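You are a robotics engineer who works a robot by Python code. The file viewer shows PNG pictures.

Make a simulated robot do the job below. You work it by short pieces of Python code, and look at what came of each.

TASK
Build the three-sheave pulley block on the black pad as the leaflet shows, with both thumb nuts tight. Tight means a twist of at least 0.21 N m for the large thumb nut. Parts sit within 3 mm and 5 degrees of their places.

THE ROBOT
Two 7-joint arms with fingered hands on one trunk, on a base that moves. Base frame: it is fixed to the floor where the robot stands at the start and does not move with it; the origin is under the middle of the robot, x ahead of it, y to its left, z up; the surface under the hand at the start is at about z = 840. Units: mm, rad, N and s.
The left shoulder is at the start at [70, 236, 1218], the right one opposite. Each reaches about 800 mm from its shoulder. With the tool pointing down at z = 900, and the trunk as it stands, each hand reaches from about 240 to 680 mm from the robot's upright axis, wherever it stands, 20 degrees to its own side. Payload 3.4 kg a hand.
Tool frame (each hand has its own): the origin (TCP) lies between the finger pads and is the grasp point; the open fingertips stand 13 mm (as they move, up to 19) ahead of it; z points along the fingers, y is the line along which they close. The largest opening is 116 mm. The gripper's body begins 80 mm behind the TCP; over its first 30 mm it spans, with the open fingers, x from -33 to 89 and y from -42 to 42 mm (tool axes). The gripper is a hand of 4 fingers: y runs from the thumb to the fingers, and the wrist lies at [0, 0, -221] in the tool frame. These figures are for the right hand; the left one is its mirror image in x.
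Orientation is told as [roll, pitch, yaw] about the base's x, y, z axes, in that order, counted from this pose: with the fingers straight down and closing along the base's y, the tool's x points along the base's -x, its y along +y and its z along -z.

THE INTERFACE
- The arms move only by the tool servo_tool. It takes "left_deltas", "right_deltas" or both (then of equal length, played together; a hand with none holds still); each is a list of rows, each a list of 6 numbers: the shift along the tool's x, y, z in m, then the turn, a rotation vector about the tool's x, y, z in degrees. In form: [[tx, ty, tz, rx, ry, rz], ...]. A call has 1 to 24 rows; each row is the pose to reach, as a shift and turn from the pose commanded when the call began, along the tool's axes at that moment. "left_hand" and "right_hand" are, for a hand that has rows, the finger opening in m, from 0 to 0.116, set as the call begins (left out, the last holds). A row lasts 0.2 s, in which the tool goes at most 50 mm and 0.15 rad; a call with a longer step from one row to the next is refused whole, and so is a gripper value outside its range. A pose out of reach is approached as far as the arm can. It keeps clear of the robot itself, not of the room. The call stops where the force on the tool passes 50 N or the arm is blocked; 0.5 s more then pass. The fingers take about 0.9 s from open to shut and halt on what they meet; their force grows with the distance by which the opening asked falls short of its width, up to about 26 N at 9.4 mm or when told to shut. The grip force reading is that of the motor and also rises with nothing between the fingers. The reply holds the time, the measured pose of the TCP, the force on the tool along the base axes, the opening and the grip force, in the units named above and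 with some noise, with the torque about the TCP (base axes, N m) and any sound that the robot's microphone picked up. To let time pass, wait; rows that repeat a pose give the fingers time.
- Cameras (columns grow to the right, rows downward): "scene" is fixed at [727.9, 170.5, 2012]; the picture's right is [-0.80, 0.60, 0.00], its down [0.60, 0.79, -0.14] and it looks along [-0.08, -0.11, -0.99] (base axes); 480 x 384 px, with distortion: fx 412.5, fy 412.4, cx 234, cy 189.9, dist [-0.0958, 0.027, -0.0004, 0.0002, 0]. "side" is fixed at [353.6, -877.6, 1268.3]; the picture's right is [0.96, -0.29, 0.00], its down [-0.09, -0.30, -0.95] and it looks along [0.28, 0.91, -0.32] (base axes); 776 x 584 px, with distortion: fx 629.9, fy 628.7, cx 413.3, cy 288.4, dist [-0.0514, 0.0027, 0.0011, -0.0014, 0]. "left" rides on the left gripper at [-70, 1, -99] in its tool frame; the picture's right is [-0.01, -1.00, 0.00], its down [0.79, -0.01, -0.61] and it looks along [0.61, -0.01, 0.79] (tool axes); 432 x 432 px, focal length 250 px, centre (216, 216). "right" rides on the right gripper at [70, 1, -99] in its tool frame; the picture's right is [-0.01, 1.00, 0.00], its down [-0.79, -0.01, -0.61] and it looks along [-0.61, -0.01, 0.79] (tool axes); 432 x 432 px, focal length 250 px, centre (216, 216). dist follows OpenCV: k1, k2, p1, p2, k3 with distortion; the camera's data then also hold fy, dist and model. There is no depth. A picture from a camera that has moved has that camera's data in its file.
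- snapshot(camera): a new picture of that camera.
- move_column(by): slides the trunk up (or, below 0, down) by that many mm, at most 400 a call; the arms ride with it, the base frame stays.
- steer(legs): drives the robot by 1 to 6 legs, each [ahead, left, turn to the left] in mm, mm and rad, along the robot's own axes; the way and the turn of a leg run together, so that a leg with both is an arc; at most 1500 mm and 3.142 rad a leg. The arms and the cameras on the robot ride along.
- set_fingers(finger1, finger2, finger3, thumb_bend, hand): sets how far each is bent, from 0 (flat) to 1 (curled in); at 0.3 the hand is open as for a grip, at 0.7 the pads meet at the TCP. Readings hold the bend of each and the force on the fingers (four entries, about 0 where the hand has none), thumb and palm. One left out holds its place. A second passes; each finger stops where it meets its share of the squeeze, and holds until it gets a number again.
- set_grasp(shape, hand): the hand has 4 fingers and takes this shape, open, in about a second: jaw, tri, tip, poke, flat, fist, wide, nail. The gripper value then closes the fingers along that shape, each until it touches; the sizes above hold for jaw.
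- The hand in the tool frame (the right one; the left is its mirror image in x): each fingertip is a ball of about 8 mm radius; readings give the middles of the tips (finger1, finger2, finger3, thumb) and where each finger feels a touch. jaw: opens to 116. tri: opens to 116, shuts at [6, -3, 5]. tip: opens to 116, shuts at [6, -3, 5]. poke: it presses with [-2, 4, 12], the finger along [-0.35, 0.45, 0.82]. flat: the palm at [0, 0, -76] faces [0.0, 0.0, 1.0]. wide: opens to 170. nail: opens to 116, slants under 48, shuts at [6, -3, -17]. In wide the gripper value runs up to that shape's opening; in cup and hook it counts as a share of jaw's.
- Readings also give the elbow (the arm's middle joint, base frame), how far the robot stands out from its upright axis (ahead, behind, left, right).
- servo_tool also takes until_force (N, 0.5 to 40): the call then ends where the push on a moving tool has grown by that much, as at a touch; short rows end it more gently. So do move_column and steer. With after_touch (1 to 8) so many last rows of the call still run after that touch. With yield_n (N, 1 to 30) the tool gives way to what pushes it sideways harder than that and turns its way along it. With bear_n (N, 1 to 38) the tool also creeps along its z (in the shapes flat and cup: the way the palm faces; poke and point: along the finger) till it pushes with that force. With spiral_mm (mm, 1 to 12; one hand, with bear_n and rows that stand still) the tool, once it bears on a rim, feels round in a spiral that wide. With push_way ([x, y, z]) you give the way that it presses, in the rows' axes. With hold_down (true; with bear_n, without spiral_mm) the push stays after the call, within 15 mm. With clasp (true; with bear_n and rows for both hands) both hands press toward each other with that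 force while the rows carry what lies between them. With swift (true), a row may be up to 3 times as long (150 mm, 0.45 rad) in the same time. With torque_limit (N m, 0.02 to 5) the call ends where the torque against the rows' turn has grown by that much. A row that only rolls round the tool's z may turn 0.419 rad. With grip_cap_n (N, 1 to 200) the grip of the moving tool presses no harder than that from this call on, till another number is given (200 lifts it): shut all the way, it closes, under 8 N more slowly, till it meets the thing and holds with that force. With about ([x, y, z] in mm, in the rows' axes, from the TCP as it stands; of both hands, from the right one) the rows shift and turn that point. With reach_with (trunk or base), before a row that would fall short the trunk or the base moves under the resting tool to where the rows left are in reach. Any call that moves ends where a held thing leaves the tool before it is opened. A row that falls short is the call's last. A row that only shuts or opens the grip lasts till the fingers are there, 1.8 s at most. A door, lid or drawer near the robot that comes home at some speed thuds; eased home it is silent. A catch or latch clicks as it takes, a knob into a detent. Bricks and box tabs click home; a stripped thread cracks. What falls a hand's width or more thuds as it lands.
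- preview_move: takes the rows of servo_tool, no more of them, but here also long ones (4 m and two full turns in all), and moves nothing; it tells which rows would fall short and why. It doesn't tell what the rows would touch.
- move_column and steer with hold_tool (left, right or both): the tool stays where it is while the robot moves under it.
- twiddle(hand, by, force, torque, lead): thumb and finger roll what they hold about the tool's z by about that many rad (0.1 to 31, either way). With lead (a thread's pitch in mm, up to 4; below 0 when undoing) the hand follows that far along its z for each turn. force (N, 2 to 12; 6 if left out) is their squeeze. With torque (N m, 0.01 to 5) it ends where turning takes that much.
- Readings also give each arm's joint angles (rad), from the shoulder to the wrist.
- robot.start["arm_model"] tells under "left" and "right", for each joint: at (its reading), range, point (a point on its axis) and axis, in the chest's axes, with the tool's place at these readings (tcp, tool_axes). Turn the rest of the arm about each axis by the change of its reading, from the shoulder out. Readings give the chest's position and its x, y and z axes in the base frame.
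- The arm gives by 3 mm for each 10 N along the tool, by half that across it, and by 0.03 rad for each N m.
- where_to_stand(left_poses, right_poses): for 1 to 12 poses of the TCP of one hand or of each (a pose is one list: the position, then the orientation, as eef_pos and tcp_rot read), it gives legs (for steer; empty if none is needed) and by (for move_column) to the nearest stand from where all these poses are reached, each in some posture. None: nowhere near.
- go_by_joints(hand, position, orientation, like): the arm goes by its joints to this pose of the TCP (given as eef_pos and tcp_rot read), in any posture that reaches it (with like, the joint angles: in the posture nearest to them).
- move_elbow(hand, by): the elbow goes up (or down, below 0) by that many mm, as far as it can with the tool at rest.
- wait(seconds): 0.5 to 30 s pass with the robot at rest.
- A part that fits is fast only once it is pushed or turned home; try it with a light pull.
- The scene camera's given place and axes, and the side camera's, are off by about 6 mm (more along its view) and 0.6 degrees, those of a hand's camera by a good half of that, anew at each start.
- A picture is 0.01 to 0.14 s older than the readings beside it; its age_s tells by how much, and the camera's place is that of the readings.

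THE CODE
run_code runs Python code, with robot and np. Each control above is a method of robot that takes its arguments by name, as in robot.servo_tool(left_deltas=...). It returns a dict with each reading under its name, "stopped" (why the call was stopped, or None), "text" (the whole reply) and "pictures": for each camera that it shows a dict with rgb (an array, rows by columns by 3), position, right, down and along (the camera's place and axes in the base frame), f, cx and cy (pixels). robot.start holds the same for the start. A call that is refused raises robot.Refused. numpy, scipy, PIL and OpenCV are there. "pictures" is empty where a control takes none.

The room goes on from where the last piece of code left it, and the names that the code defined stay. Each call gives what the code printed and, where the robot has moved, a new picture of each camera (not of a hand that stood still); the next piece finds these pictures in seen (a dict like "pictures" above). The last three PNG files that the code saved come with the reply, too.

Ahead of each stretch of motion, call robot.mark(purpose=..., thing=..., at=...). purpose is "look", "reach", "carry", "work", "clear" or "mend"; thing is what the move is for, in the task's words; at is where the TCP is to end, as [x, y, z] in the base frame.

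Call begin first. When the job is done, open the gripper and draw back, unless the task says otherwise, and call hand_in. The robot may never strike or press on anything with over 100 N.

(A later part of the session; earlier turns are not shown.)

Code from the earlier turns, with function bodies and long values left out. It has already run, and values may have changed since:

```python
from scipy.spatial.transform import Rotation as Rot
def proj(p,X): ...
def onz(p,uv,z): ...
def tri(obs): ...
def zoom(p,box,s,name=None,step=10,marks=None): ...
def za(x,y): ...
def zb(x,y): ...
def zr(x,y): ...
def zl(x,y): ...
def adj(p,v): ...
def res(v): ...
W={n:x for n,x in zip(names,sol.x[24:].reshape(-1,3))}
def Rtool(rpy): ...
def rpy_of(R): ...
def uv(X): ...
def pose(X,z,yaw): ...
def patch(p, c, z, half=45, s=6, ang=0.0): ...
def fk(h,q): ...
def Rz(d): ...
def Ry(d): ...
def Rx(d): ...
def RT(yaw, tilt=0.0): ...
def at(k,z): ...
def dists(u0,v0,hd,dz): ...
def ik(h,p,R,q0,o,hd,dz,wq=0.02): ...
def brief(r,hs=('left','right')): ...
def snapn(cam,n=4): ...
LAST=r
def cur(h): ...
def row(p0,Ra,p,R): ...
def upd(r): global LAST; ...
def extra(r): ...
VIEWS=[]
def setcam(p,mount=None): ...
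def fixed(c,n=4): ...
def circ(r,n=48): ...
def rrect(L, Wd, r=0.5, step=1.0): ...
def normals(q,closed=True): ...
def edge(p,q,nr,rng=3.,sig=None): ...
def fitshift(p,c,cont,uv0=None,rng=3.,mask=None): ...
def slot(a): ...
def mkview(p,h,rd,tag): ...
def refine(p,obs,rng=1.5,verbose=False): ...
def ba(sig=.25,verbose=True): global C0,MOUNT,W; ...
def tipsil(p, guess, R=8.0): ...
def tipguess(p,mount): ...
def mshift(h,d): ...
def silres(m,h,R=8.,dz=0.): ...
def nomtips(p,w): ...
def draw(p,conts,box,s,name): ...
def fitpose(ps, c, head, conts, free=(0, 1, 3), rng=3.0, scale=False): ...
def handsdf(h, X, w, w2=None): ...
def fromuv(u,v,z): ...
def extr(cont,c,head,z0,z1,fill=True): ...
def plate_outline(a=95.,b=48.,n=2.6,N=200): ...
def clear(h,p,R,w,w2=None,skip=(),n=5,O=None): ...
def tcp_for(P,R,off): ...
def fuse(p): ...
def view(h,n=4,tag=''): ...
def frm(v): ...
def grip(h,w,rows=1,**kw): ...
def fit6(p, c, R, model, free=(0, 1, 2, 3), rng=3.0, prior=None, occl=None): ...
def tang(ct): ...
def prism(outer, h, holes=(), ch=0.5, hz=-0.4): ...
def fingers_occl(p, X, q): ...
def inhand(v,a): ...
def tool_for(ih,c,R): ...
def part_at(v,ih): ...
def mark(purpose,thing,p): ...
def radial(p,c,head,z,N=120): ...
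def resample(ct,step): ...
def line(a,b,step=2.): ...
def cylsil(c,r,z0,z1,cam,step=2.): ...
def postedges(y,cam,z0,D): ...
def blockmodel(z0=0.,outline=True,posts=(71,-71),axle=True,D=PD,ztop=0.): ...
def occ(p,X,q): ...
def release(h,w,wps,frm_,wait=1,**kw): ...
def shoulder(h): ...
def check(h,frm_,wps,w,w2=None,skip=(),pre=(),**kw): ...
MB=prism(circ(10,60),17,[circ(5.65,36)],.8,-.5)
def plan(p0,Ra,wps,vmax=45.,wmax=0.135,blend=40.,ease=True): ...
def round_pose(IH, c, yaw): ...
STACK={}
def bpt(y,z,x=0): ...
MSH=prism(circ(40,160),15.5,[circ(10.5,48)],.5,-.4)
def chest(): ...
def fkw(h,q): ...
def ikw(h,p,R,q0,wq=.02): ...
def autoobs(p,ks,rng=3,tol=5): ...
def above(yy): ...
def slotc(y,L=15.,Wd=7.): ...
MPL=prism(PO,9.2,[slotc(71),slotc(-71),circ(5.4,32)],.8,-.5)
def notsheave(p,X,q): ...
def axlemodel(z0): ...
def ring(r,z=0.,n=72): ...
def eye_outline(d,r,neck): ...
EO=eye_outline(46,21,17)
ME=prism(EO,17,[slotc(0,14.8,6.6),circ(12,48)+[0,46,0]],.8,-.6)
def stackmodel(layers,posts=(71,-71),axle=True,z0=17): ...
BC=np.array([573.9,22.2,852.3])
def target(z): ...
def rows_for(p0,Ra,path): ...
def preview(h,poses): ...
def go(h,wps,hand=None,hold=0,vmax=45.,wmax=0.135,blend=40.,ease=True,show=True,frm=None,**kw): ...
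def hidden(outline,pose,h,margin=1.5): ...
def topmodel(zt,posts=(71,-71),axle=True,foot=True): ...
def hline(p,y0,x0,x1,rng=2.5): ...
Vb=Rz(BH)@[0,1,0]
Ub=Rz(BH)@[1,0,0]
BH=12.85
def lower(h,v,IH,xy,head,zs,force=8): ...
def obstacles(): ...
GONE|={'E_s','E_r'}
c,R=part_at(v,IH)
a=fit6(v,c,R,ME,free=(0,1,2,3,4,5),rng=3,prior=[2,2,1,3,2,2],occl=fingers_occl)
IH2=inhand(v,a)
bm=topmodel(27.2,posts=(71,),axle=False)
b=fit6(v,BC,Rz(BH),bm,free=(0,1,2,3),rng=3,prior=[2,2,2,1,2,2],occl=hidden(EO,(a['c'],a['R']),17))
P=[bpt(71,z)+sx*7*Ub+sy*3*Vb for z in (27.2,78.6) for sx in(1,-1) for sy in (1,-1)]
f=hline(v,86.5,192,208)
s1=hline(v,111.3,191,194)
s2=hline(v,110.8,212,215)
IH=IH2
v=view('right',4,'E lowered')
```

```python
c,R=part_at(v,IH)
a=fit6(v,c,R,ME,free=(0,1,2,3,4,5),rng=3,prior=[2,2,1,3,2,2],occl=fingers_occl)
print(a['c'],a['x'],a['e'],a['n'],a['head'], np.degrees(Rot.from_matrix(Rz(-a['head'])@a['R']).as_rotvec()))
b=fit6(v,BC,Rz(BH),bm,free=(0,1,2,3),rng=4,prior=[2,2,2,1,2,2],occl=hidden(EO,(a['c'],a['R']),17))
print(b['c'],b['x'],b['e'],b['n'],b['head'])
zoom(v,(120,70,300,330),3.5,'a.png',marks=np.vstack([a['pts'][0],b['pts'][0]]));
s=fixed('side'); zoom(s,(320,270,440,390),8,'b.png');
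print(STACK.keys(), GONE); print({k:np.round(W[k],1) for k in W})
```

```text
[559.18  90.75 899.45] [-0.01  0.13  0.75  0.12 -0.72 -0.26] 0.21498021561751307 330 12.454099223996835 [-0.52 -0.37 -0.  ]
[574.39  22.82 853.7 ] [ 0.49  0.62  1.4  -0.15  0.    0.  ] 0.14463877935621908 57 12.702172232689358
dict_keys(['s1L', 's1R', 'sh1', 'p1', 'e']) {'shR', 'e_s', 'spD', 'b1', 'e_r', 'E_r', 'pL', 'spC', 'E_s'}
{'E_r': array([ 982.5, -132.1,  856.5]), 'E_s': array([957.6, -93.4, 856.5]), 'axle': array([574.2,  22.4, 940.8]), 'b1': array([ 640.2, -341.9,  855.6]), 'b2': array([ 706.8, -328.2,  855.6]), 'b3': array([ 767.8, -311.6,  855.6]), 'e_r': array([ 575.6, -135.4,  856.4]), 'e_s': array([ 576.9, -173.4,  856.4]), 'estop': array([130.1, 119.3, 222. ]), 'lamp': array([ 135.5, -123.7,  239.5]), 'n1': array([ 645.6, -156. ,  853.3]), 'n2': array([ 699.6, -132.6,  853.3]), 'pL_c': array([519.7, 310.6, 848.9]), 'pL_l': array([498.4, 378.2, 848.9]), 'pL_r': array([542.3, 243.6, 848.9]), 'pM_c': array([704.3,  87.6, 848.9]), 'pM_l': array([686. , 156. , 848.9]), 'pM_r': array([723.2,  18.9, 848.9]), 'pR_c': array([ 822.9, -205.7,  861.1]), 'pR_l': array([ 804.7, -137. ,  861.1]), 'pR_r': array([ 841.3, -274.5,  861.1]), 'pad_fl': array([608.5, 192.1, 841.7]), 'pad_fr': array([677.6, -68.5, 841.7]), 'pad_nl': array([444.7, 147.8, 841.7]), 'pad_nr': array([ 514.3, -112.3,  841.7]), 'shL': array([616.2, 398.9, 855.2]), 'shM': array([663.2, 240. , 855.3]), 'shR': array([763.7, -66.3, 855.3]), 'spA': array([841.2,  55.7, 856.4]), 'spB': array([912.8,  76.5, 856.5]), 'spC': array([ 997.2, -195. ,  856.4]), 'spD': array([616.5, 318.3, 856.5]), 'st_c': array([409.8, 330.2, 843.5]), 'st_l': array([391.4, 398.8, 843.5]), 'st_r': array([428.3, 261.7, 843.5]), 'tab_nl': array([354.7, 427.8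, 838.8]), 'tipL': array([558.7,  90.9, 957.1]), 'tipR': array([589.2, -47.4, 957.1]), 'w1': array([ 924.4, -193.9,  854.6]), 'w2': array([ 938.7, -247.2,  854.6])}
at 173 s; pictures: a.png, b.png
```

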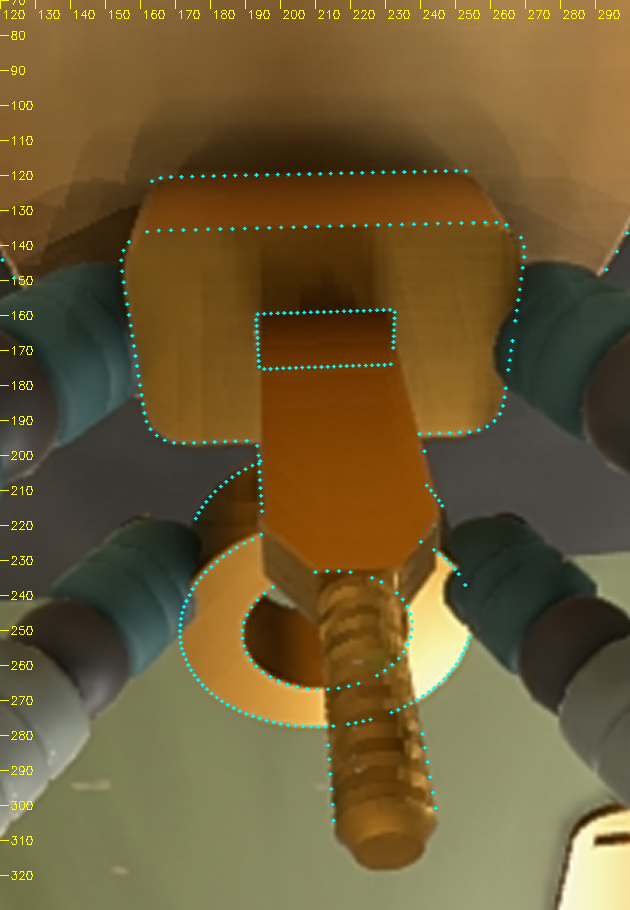

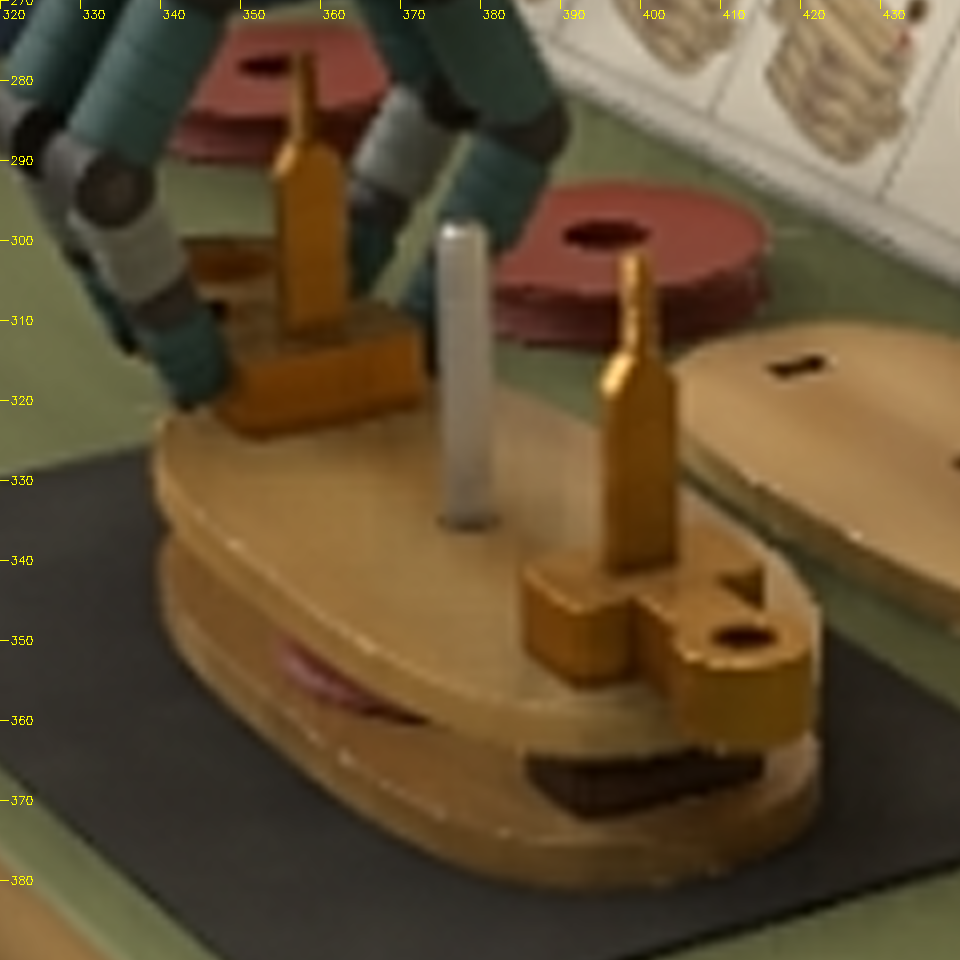

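```python
STACK['E']=lambda:extr(EO,bpt(71,0),BH,879.7,896.7)
p0,Ra=frm(v)
Rb2=RT(194.8,20); Gb2=tcp_for([706.8,-328.2,850.3],Rb2,[19,0,5]); print(Gb2)
w1=[(p0+[0,0,92],Ra)]
mid=(np.array([640,-60,1000.]),RT(150,5)); mid2=(np.array([690,-270,950.]),RT(190,17))
w2=[mid,mid2,(Gb2+[0,0,26],Rb2)]
check('right',(p0,Ra),w1,50,50,skip=('E',))
check('right',w1[-1],w2,32,32,pre=w1)
print(clear('right',Gb2,Rb2,32,32,skip=('b2',)), clear('right',Gb2,Rb2,18,11,skip=('b2',)))
print(uv(Gb2))
```

```text
[ 691.19 -332.32  861.5 ]
3 rows; reach 422 442 clear [((17.0, 'tipL', 'dist+1+1'), 0), ((21.1, 'tipL', 'dist+1+1'), 1), ((30.5, 'tipL', 'dist+1-1'), 2)]
every row is in reach
18 rows; reach 257 422 clear [((17.0, 'b2', 'dist+1-1'), 17), ((18.6, 'b2', 'dist+1+1'), 16), ((24.1, 'tipL', 'dist+1-1'), 0)]
every row is in reach
[(48.5, 'b3', 'dist+1-1'), (53.0, 'shelf', 'joint'), (65.4, 'pR', 'cam'), (117.1, 'n1', 'prox+1-1'), (125.4, 'n2', 'prox+1-1')] [(46.0, 'b3', 'dist+1-1'), (53.0, 'shelf', 'joint'), (65.4, 'pR', 'cam'), (120.4, 'n1', 'prox+1-1'), (129.0, 'n2', 'prox+1-1')]
[ 583.2  -498.06  861.5 ]
at 173 s; pictures: scene, side
```

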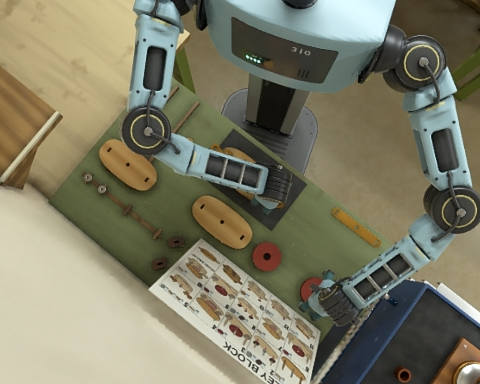

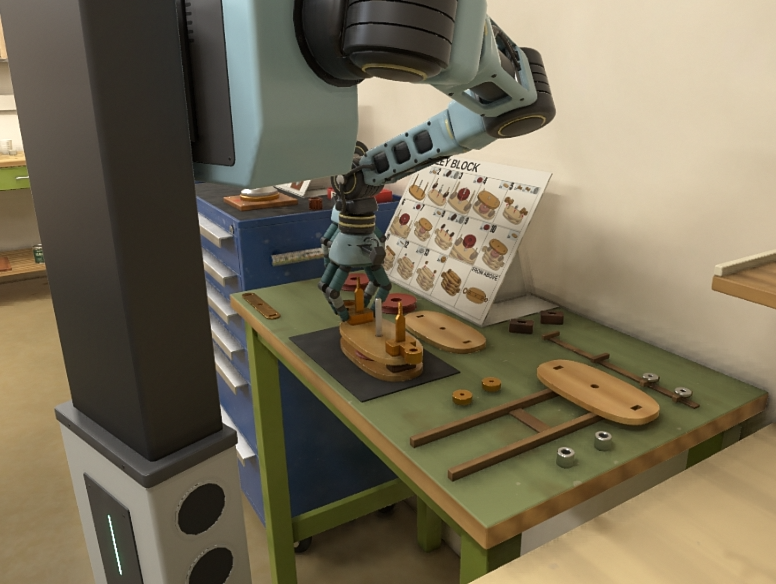

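```python
mid=(np.array([660,-55,995.]),RT(150,6)); w2=[mid,mid2,(Gb2+[0,0,26],Rb2)]
mark('clear','large eye',w1[-1][0])
r=release('right',50,w1,(p0,Ra),wait=2,vmax=40)
if not r['stopped']:
    mark('reach','bush',Gb2)
    r=go('right',w2,hand=32,frm=w1[-1],hold=2)
    v=view('right',4,'pre b2')
    a=fit6(v,W['b2']+[0,0,1],np.eye(3),MB,free=(0,1),rng=5,occl=fingers_occl); print(a['c'],a['e'],a['n'])
    a3=fit6(v,a['c'],np.eye(3),MB,free=(0,1,2),rng=2,occl=fingers_occl); print(a3['c'],a3['e'],a3['n'])
    q=proj(v,a['c'][None])[0].astype(int); zoom(v,(q[0]-50,q[1]-50,q[0]+50,q[1]+50),8,'a.png',marks=a['pts'][0]);
```

```text
t 176.5 stopped: None
  right [554.7, 110.6, 983.1] [  3.67  -0.74 102.73] F [-0.3, -0.4, -0.1] w 50.0 g 0.0 q [1.504, 0.024, -1.866, 1.723, -1.635, 1.246, 2.068]
  > right joints allow a turn about the tool's z of: [0.873, -5.061]
t 181.3 stopped: None
  right [692.9, -334.0, 883.3] [  -0.06  -20.23 -165.3 ] F [0.3, 0.9, 0.2] w 32.3 g 0.0 q [1.429, 1.614, -2.299, 2.121, -1.773, 1.068, -0.731]
  err [ 1.71 -1.68 -4.2 ] [-0.01  0.23 -0.12]
view 49 pre b2 tcp [ 692.71 -332.63  883.5 ] d [-0.39  2.75  0.4 ]
[ 707.35 -328.17  856.64] 0.16217678564070181 121
[ 708.26 -327.96  857.72] 0.15773117119023292 121
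at 181 s; pictures: scene, right, side, a.png
```

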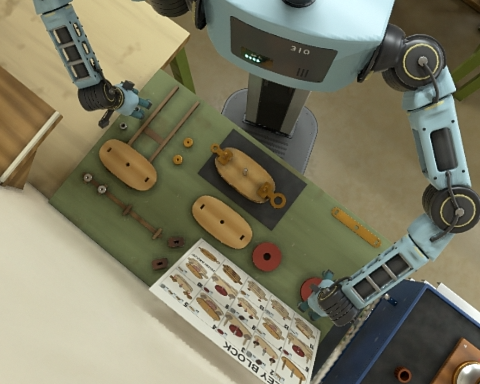

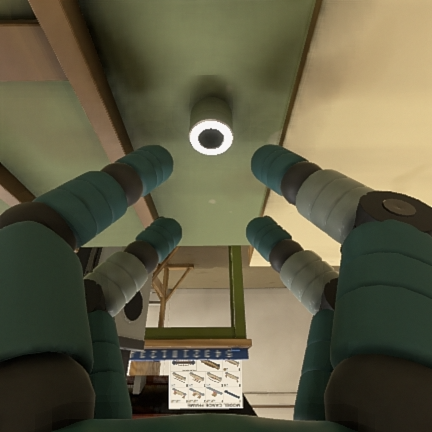

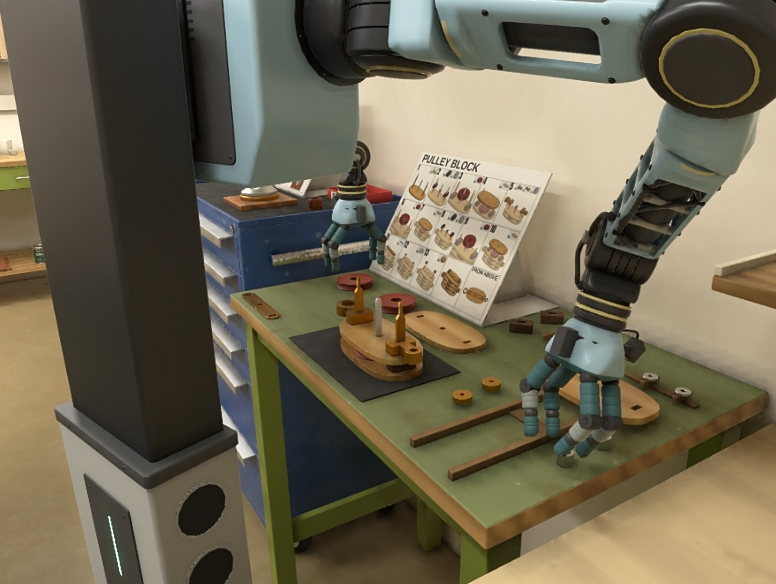

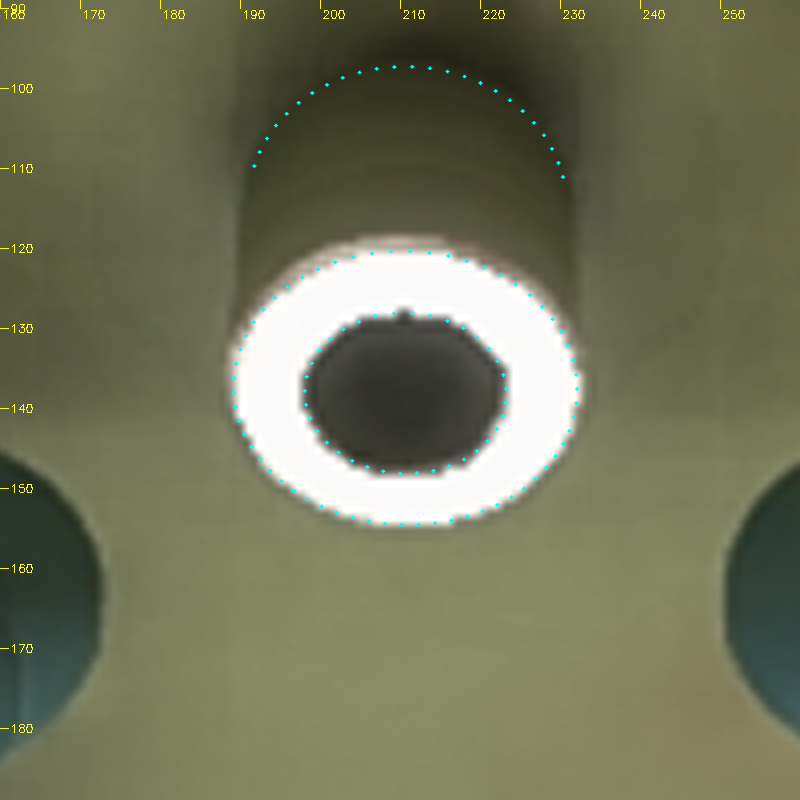

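```python
Gb2=tcp_for([707.8,-328.05,850.9],Rb2,[19,0,5])
r=go('right',[(Gb2,Rb2)],frm=frm(v),vmax=11,hold=1)
r=grip('right',11,grip_cap_n=12)
v=view('right',4,'grip b2')
a=fit6(v,np.array([707.8,-328.05,857.2]),np.eye(3),MB,free=(0,1,2),rng=4,occl=fingers_occl); print(a['c'],a['e'],a['n'])
IH=inhand(v,a); print(IH[0])
q=proj(v,a['c'][None])[0].astype(int); zoom(v,(q[0]-60,q[1]-60,q[0]+60,q[1]+60),7,'a.png',marks=a['pts'][0]);
```

```text
t 182.2 stopped: None
  right [691.3, -332.1, 863.0] [  -0.34  -20.   -164.9 ] F [0.1, 0.0, -0.4] w 32.3 g 0.0 q [1.388, 1.543, -2.325, 2.066, -1.777, 0.983, -0.721]
  err [-0.89  0.07  0.9 ] [0.31 0.08 0.19]
t 183.8 stopped: None
  right [691.2, -332.1, 862.9] [  -0.29  -19.88 -164.78] F [-0.6, -0.2, 0.4] w 15.5 g 5.6 q [1.388, 1.545, -2.325, 2.068, -1.778, 0.981, -0.721]
  tips [[19.2, 15.0, 4.0], [-19.4, 6.9, 0.8], [-17.9, -6.8, 0.8], [18.7, -16.4, 4.1]] ff [5.4, 0.0, 0.0, 0.0, 5.8, 0.0]
  > right joints allow a turn about the tool's z of: [3.665, -2.269]
view 50 grip b2 tcp [ 691.06 -331.82  862.73] d [-0.28  0.56 -0.34]
[ 708.29 -326.53  856.98] 0.19449065576558056 116
[18.9  -0.57 -0.72]
at 184 s; pictures: scene, right, side, a.png
```

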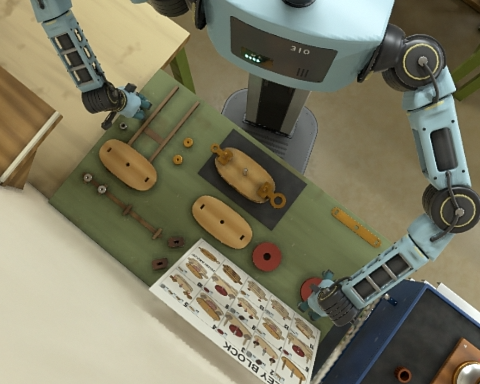

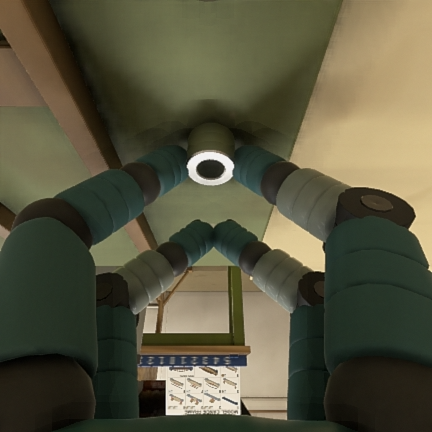

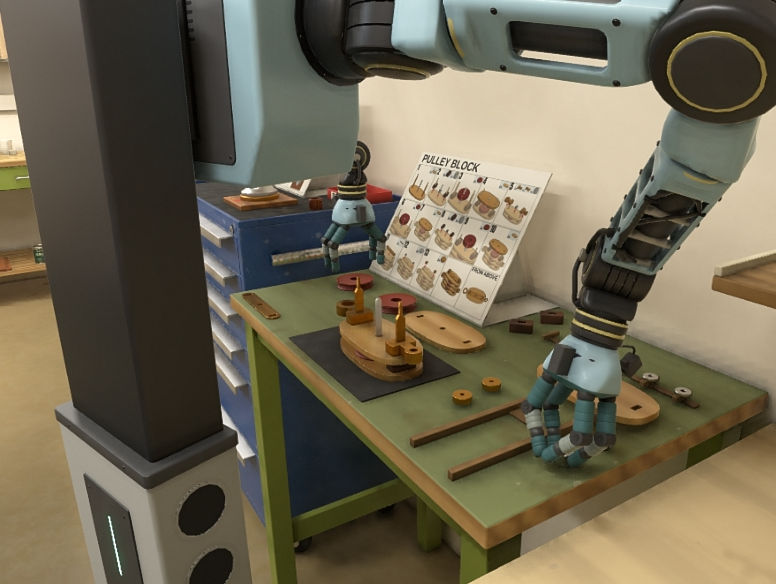

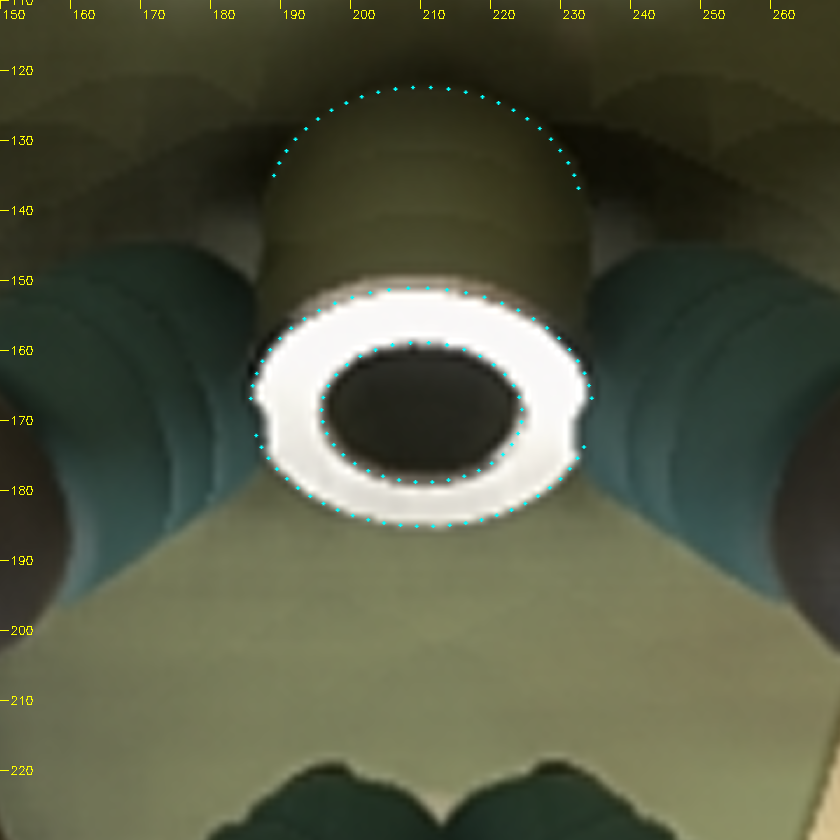

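```python
GONE.add('b2')
p0,Ra=frm(v)
ph,Rh=round_pose(IH,[BC[0],BC[1],971.5],192.5); pe,_=round_pose(IH,[BC[0],BC[1],896.7],192.5); print(ph,pe)
wps=[(p0+[0,0,45],Ra),(np.array([690,-190,950.]),Rh),(np.array([640,-20,992.]),Rh),(ph+[6,1,8],Rh),(ph,Rh)]
check('right',(p0,Ra),wps,16,0)
print(clear('right',pe,Rh,32,32), clear('right',pe,Rh,16,0))
for p,R in plan(p0,Ra,wps): 
    c=p+R@IH[0]; print(np.round(c,0), round(np.linalg.norm(c[:2]-bpt(-71,0)[:2])),end=' | ')
```

```text
[556.44  17.71 977.25] [556.44  17.71 902.45]
14 rows; reach 306 368 clear [((18.4, 'axle', 'dist+1-1'), 13), ((22.1, 'axle', 'dist+1-1'), 12), ((26.2, 'axle', 'dist+1-1'), 11)]
every row is in reach
[(4.6, 'p1', 'dist+1+1'), (8.8, 'tipR', 'prox+1+1'), (10.6, 'axle', 'dist+1-1'), (10.6, 'tipL', 'prox+1-1'), (15.0, 'sh1', 'dist+1+1')] [(2.6, 'axle', 'dist+1-1'), (6.1, 'p1', 'dist+1-1'), (13.3, 'tipR', 'prox+1+1'), (14.9, 'sh1', 'dist+1+1'), (15.0, 'tipL', 'prox+1-1')]
[ 708. -327.  876.] 304 | [ 708. -316.  903.] 294 | [ 708. -277.  917.] 258 | [ 708. -236.  929.] 222 | [ 706. -194.  941.] 188 | [ 698. -154.  952.] 152 | [ 686. -113.  962.] 117 | [674. -73. 972.] 89 | [661. -34. 981.] 72 | [634.  -5. 984.] 61 | [606.  10. 982.] 59 | [587.  20. 980.] 67 | [577.  23. 976.] 71 | [574.  22. 972.] 71 |
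at 184 s; pictures: scene, side
```

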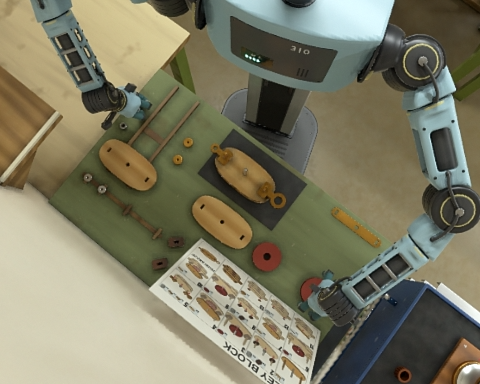

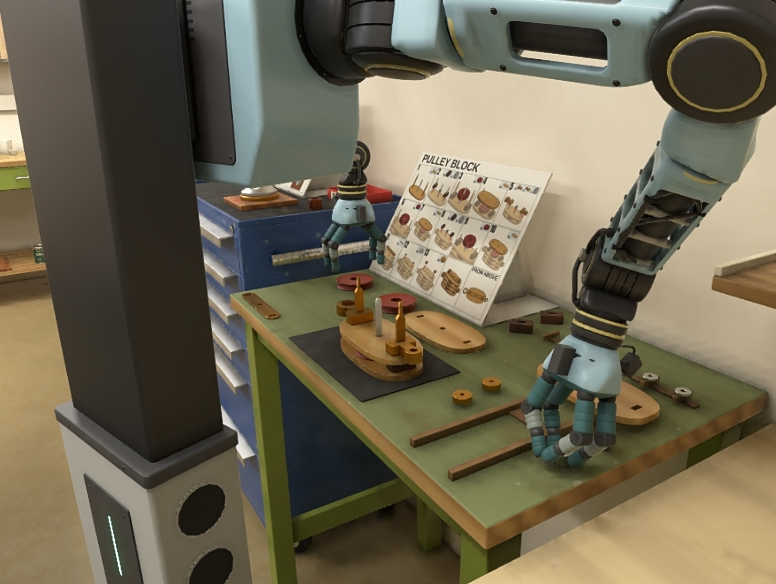

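```python
mark('carry','bush',pe)
r=go('right',wps,frm=(p0,Ra),hold=3)
v=view('right',4,'b2 hover')
c,R=part_at(v,IH)
a=fit6(v,c,R,MB,free=(0,1,2),rng=3,prior=[2,2,1,3,2,2],occl=fingers_occl); print(c,a['c'],a['x'],a['e'],a['n'])
oc=hidden(circ(10,40),(a['c'],a['R']),17)
b=fit6(v,BC,Rz(BH),topmodel(27.2),free=(0,1,2,3),rng=3,prior=[2,2,2,1,2,2],occl=oc); print('block',b['c'],b['x'],b['e'],b['n'],b['head'])
b2=fit6(v,BC,Rz(BH),axlemodel(29),free=(0,1),rng=3,prior=[2,2,2,1,2,2],occl=oc); print('axle',b2['c'],b2['e'],b2['n'])
zoom(v,(150,30,270,200),5.5,'a.png',marks=np.vstack([a['pts'][0],b2['pts'][0]]));
```

```text
t 188.4 stopped: None
  right [556.4, 17.8, 974.1] [  -0.11  -19.77 -167.65] F [0.2, -1.1, -0.3] w 13.5 g 3.3 q [1.382, 0.396, -1.845, 1.974, -1.541, 1.194, 0.333]
  err [-0.04  0.09 -3.15] [-0.14 -0.17 -0.19]
view 51 b2 hover tcp [555.91  17.43 974.28] d [-0.98 -0.74  0.36]
[573.4   21.83 968.54] [573.18  21.37 968.98] [-0.22 -0.46  0.44  0.    0.    0.  ] 0.1826185469647147 80
block [574.22  22.38 852.89] [ 0.32  0.18  0.59 -0.05  0.    0.  ] 0.22901295521471288 290 12.795315492510351
axle [573.87  22.32 852.3 ] 0.1496494248232594 110
at 188 s; pictures: scene, right, side, a.png
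```

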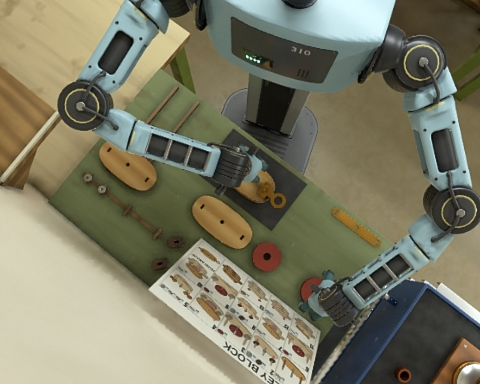

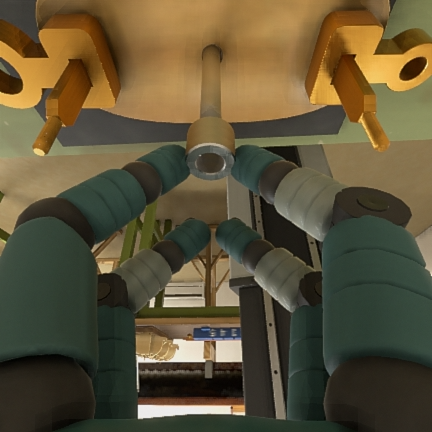

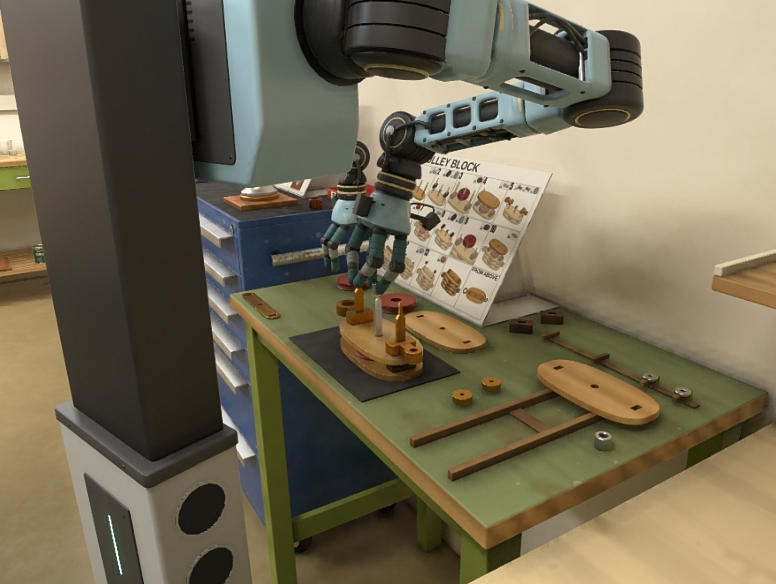

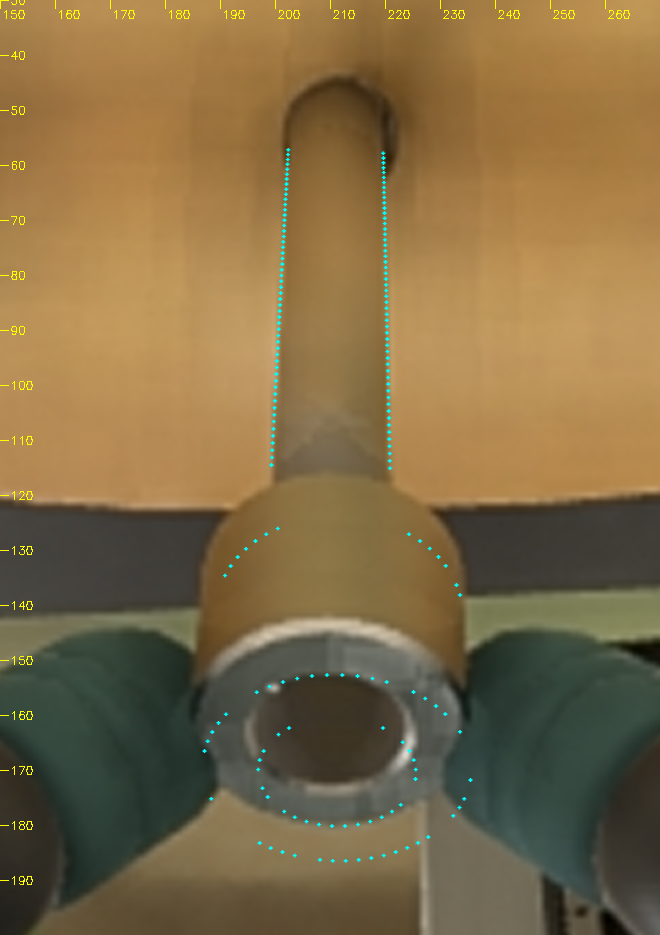

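```python
print(LAST['right_fingertips'],LAST['right_finger forces'])
v=view('right',4,'b2 hover 2')
best=[]
for d in ([3,0,0],[0,0,-3.5],[1.7,0,-1.7]):
    c0=c+Rz(12.5)@np.array(d)
    a=fit6(v,c0,R,MB,free=(0,1,2),rng=4,occl=fingers_occl); print(d,a['c'],a['e'],a['n'],inhand(v,a)[0])
    a5=fit6(v,a['c'],R,MB,free=(0,1,2,4,5),rng=2,occl=fingers_occl); print('   ',a5['c'],a5['x'],a5['e'],a5['n'],inhand(v,a5)[0])
zoom(v,(170,100,250,200),9,'a.png',marks=a5['pts'][0]);
print(VIEWS[12]['tp'], VIEWS[12]['tips'], VIEWS[11]['tips'])
zoom(VIEWS[12],(170,100,250,200),9,'b.png');
```

```text
[[18.5, 13.9, 4.9], [-18.2, 8.5, 2.7], [-19.1, -9.2, 2.7], [18.2, -16.7, 4.9]] [3.3, 0.0, 0.1, 0.0, 3.3, 0.0]
view 52 b2 hover 2 tcp [555.91  17.43 974.28] d [-0.98 -0.74  0.36]
[3, 0, 0] [575.25  22.22 967.15] 0.3190548905152191 114 [21.15 -0.55 -0.05]
    [575.27  22.18 967.25] [ 0.02 -0.03  0.1   0.    0.38 -0.6 ] 0.25336450905359886 112 [21.13 -0.52 -0.15]
[0, 0, -3.5] [575.29  22.26 967.2 ] 0.31109999066481264 113 [21.18 -0.58 -0.12]
    [575.29  22.17 967.27] [-0.   -0.08  0.07  0.    0.42 -0.59] 0.2582052198149676 111 [21.14 -0.5  -0.18]
[1.7, 0, -1.7] [575.25  22.22 967.15] 0.3195255600351731 114 [21.15 -0.55 -0.05]
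    [575.27  22.18 967.25] [ 0.02 -0.03  0.1   0.    0.38 -0.6 ] 0.25336623667621816 112 [21.13 -0.52 -0.15]
[558.82  19.87 979.07] [[ 18.8  14.7   5.3]
 [-19.2   7.    2.7]
 [-18.7  -8.1   2. ]
 [ 19.1 -16.    4.5]] [[ 19.1  15.1   3.7]
 [-19.    4.9   1.2]
 [-19.3  -6.9  -0.1]
 [ 19.5 -15.4   4.7]]
at 188 s; pictures: a.png, b.png
```

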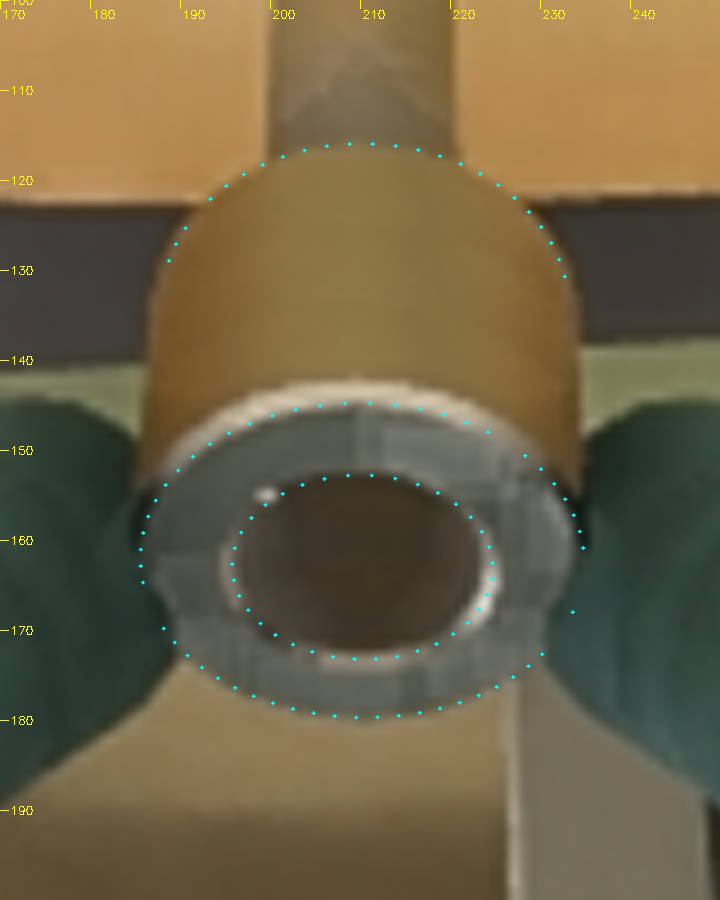

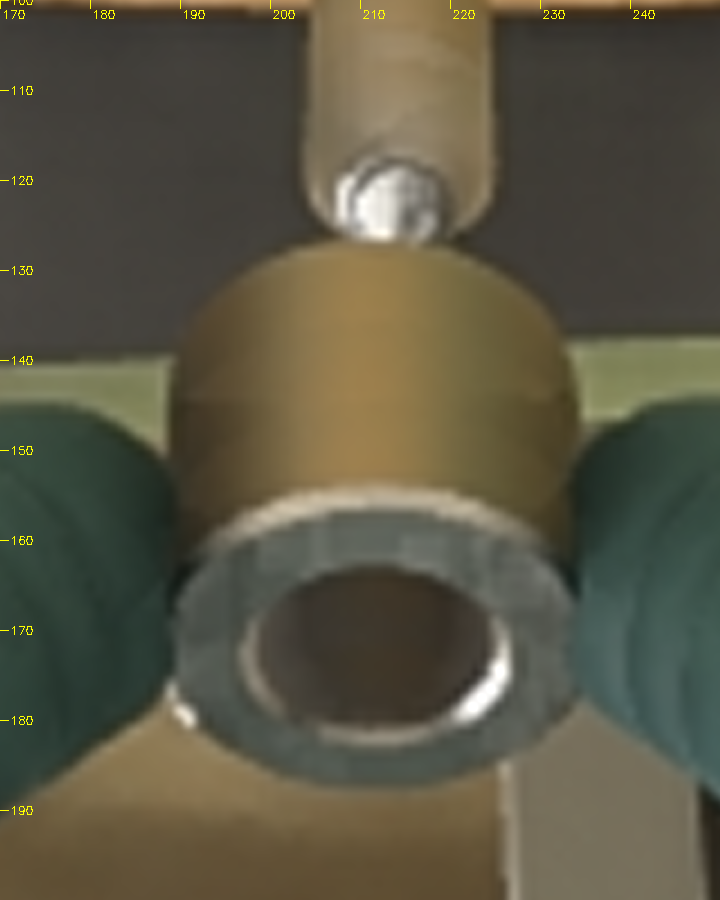

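```python
a=fit6(v,a5['c'],R,MB,free=(0,1,2),rng=2,occl=fingers_occl); IH=inhand(v,a)
p0,Ra=frm(v)
d=np.array([573.8,22.28])-a['c'][:2]
zs=[962,957,950,935,915,903,898,896]
path=[(p0+[d[0],d[1],z-a['c'][2]],Ra) for z in zs]
r=upd(robot.servo_tool(right_deltas=rows_for(p0,Ra,path),until_force=3.5)); brief(r,['right']); extra(r)
v=view('right',4,'b2 down'); c,R=part_at(v,IH); print(c)
a=fit6(v,c,R,MB,free=(0,1,2),rng=5,occl=fingers_occl); print(a['c'],a['e'],a['n'])
zoom(v,(150,80,270,220),6,'a.png',marks=a['pts'][0]);
```

```text
t 191.9 stopped: None
  right [554.8, 18.0, 902.5] [  -0.11  -19.77 -167.65] F [0.1, 0.3, -0.4] w 13.7 g 2.9 q [1.255, 0.344, -1.932, 1.824, -1.648, 1.096, 0.267]
  > right joints allow a turn about the tool's z of: [2.793, -3.142]
view 53 b2 down tcp [555.32  18.63 902.9 ] d [1.05 1.26 0.79]
[574.78  23.4  895.9 ]
[575.16  23.47 896.26] 0.27824512432426934 106
at 192 s; pictures: scene, right, side, a.png
```

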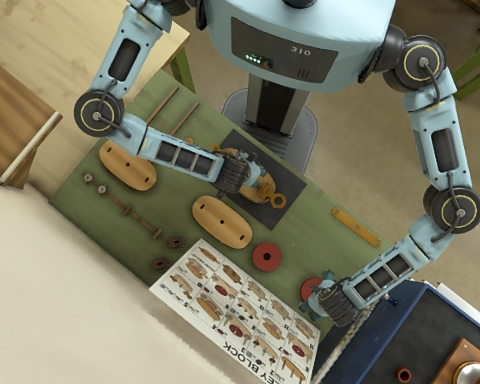

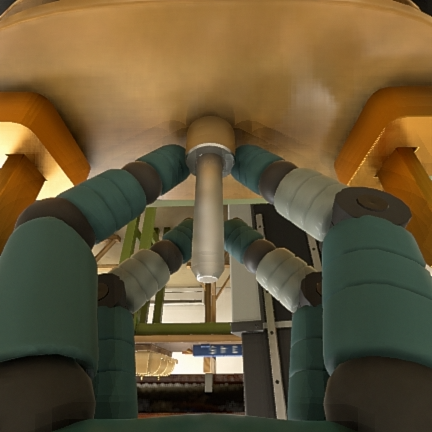

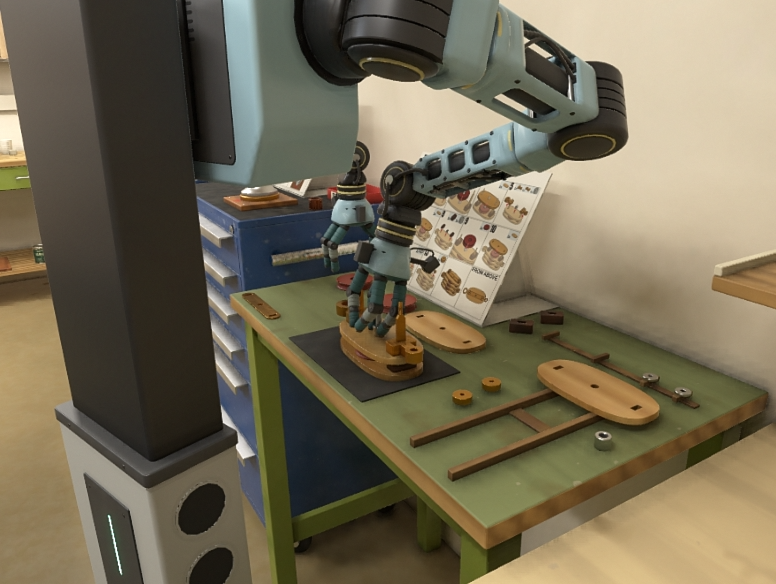

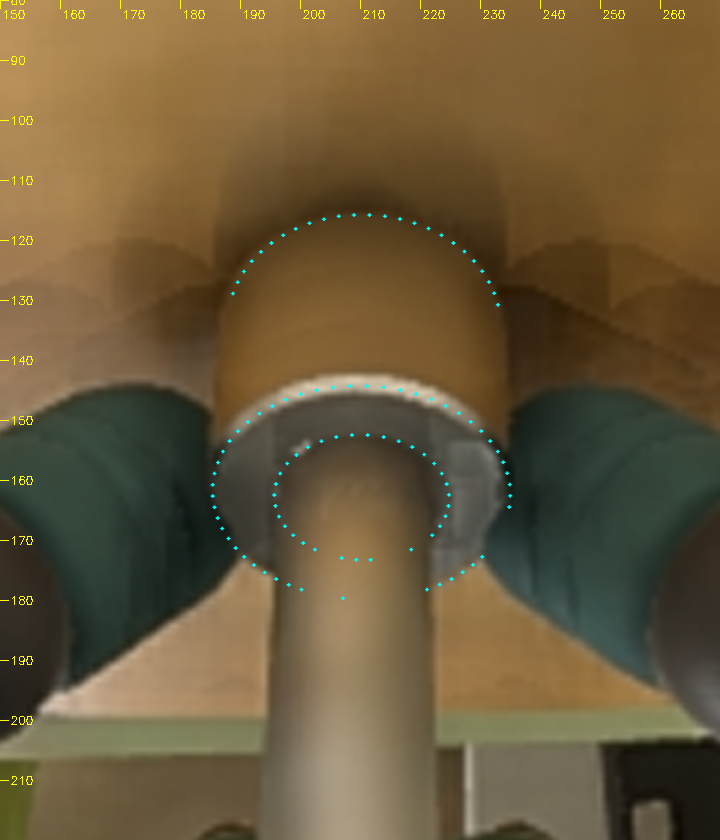

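```python
STACK['b2']=lambda:extr(circ(10,24),BC,0,879.7,896.7)
p0,Ra=frm(v)
RpR=RT(104.9); GpR=tcp_for([822.9,-205.7,856.],RpR,[-10,0,5]); print(GpR)
w1=[(p0+[0,0,80],Ra)]
w2=[(np.array([690,-20,995.]),RT(170,14)),(np.array([800,-170,950.]),RT(115,2)),(GpR+[0,0,45],RpR)]
check('right',(p0,Ra),w1,28,28,skip=('b2',))
check('right',w1[-1],w2,104,104,pre=w1)
print(clear('right',GpR,RpR,104,104))
vl=view('left',4,'pre shL')
a=fit6(vl,W['shL']+[0,0,.3],np.eye(3),MSH,free=(0,1),rng=5,occl=fingers_occl); print(a['c'],a['e'],a['n'])
a3=fit6(vl,a['c'],np.eye(3),MSH,free=(0,1,2),rng=2,occl=fingers_occl); print(a3['c'],a3['e'],a3['n'])
zoom(vl,(90,30,340,260),3.5,'a.png',marks=a3['pts'][0]);
```

```text
[ 825.47 -215.36  861.  ]
2 rows; reach 366 383 clear [((8.7, 'axle', 'dist+1+1'), 0), ((26.1, 'axle', 'dist+1+1'), 1)]
every row is in reach
16 rows; reach 332 366 clear [((7.9, 'tipL', 'dist+1-1'), 0), ((9.8, 'tipR', 'dist+1+1'), 1), ((24.0, 'tipR', 'dist-1+1'), 2)]
every row is in reach
[(3.9, 'pR', 'dist-1-1'), (18.6, 'barw1', 'dist+1-1'), (24.1, 'w1', 'dist+1-1'), (36.9, 'barw2', 'dist+1-1'), (38.6, 'w2', 'dist+1-1')]
view 54 pre shL tcp [616.31 399.69 896.89] d [ 2.42  1.18 -0.42]
[616.39 399.75 855.54] 0.21040042035921172 251
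[616.43 399.61 855.22] 0.19279595621028184 250
at 192 s; pictures: scene, side, a.png
```

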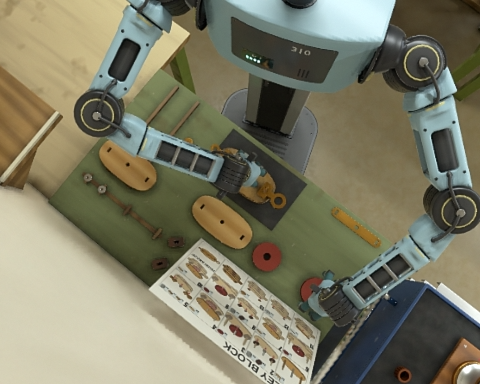

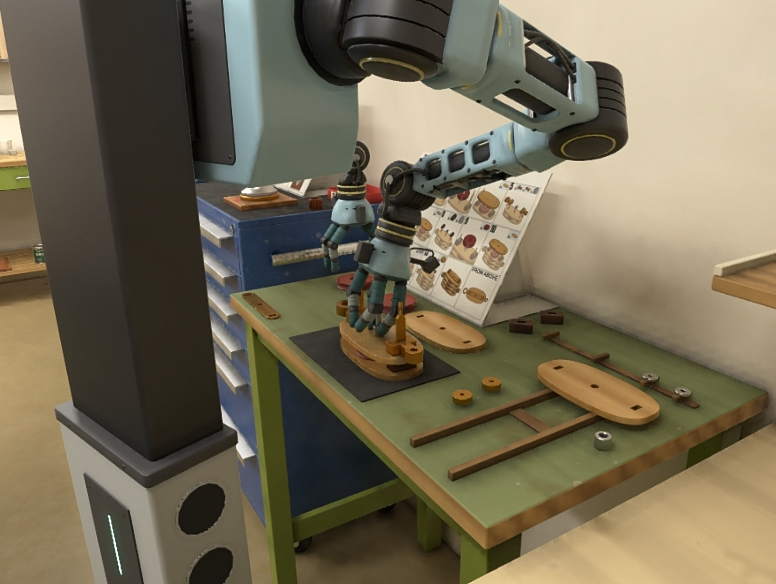

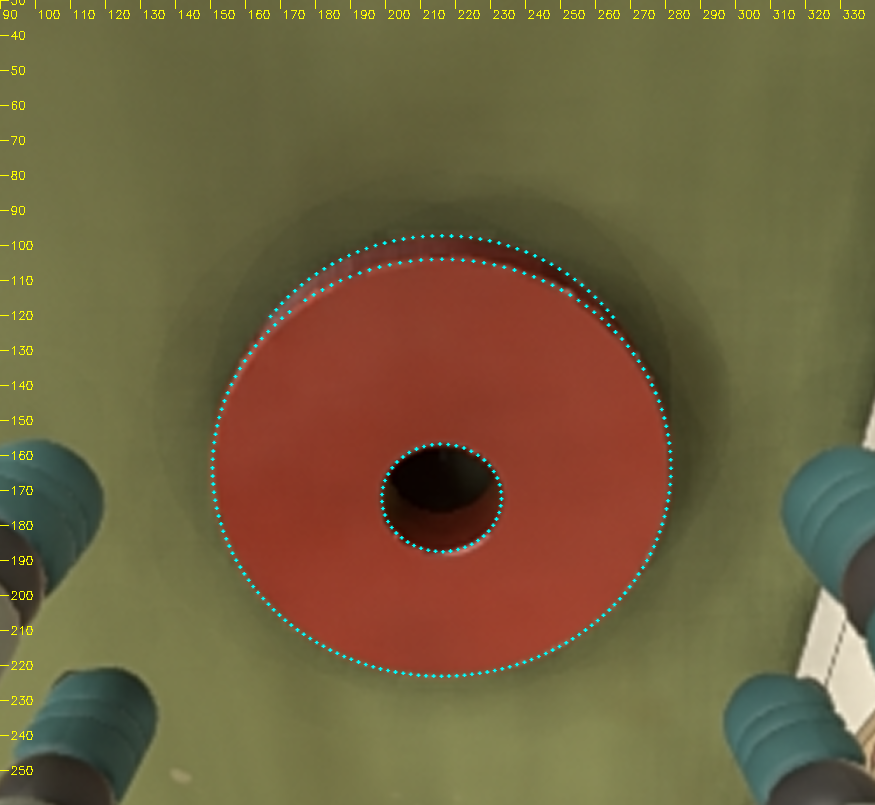

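```python
w1=[(p0+[0,0,92],Ra)]
w2=[(np.array([690,-20,1000.]),RT(170,14)),(np.array([800,-170,950.]),RT(115,2)),(GpR+[0,0,45],RpR)]
mark('clear','bush',w1[-1][0])
r=release('right',28,w1,(p0,Ra),wait=2,vmax=40)
if not r['stopped']:
    mark('reach','cheek plate',GpR)
    r=go('right',w2,hand=104,frm=w1[-1],hold=2)
    vr=view('right',4,'pre pR')
    a=fit6(vr,np.array([822.9,-205.7,861.1]),Rz(14.9),MPL,free=(0,1,3),rng=5,occl=fingers_occl); print(a['c'],a['e'],a['n'],a['head'])
    a3=fit6(vr,a['c'],a['R'],MPL,free=(0,1,2,3),rng=2,occl=fingers_occl); print(a3['c'],a3['e'],a3['n'],a3['head'])
    zoom(vr,(60,0,380,330),3,'a.png',marks=a3['pts'][0]);
```

```text
t 194.5 stopped: None
  right [555.2, 20.3, 994.5] [   0.    -19.82 -167.82] F [0.2, -0.5, 1.2] w 27.3 g 0.0 q [1.429, 0.401, -1.817, 2.005, -1.492, 1.218, 0.353]
  > right joints allow a turn about the tool's z of: [2.618, -3.316]
t 198.7 stopped: None
  right [825.9, -214.3, 906.3] [  0.17   0.06 104.97] F [-0.4, 0.8, -0.2] w 104.1 g 0.0 q [1.367, 1.318, -1.993, 1.983, -1.902, 1.033, 1.091]
  err [0.43 1.06 0.3 ] [-0.1   0.15  0.07]
view 55 pre pR tcp [ 826.09 -214.37  906.45] d [ 0.37 -0.13  0.3 ]
[ 822.64 -204.86  861.1 ] 0.4328428048991442 284 14.89739490226036
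[ 823.03 -205.28  862.08] 0.26791971072180654 310 15.071477186663563
at 199 s; pictures: scene, right, side, a.png
```

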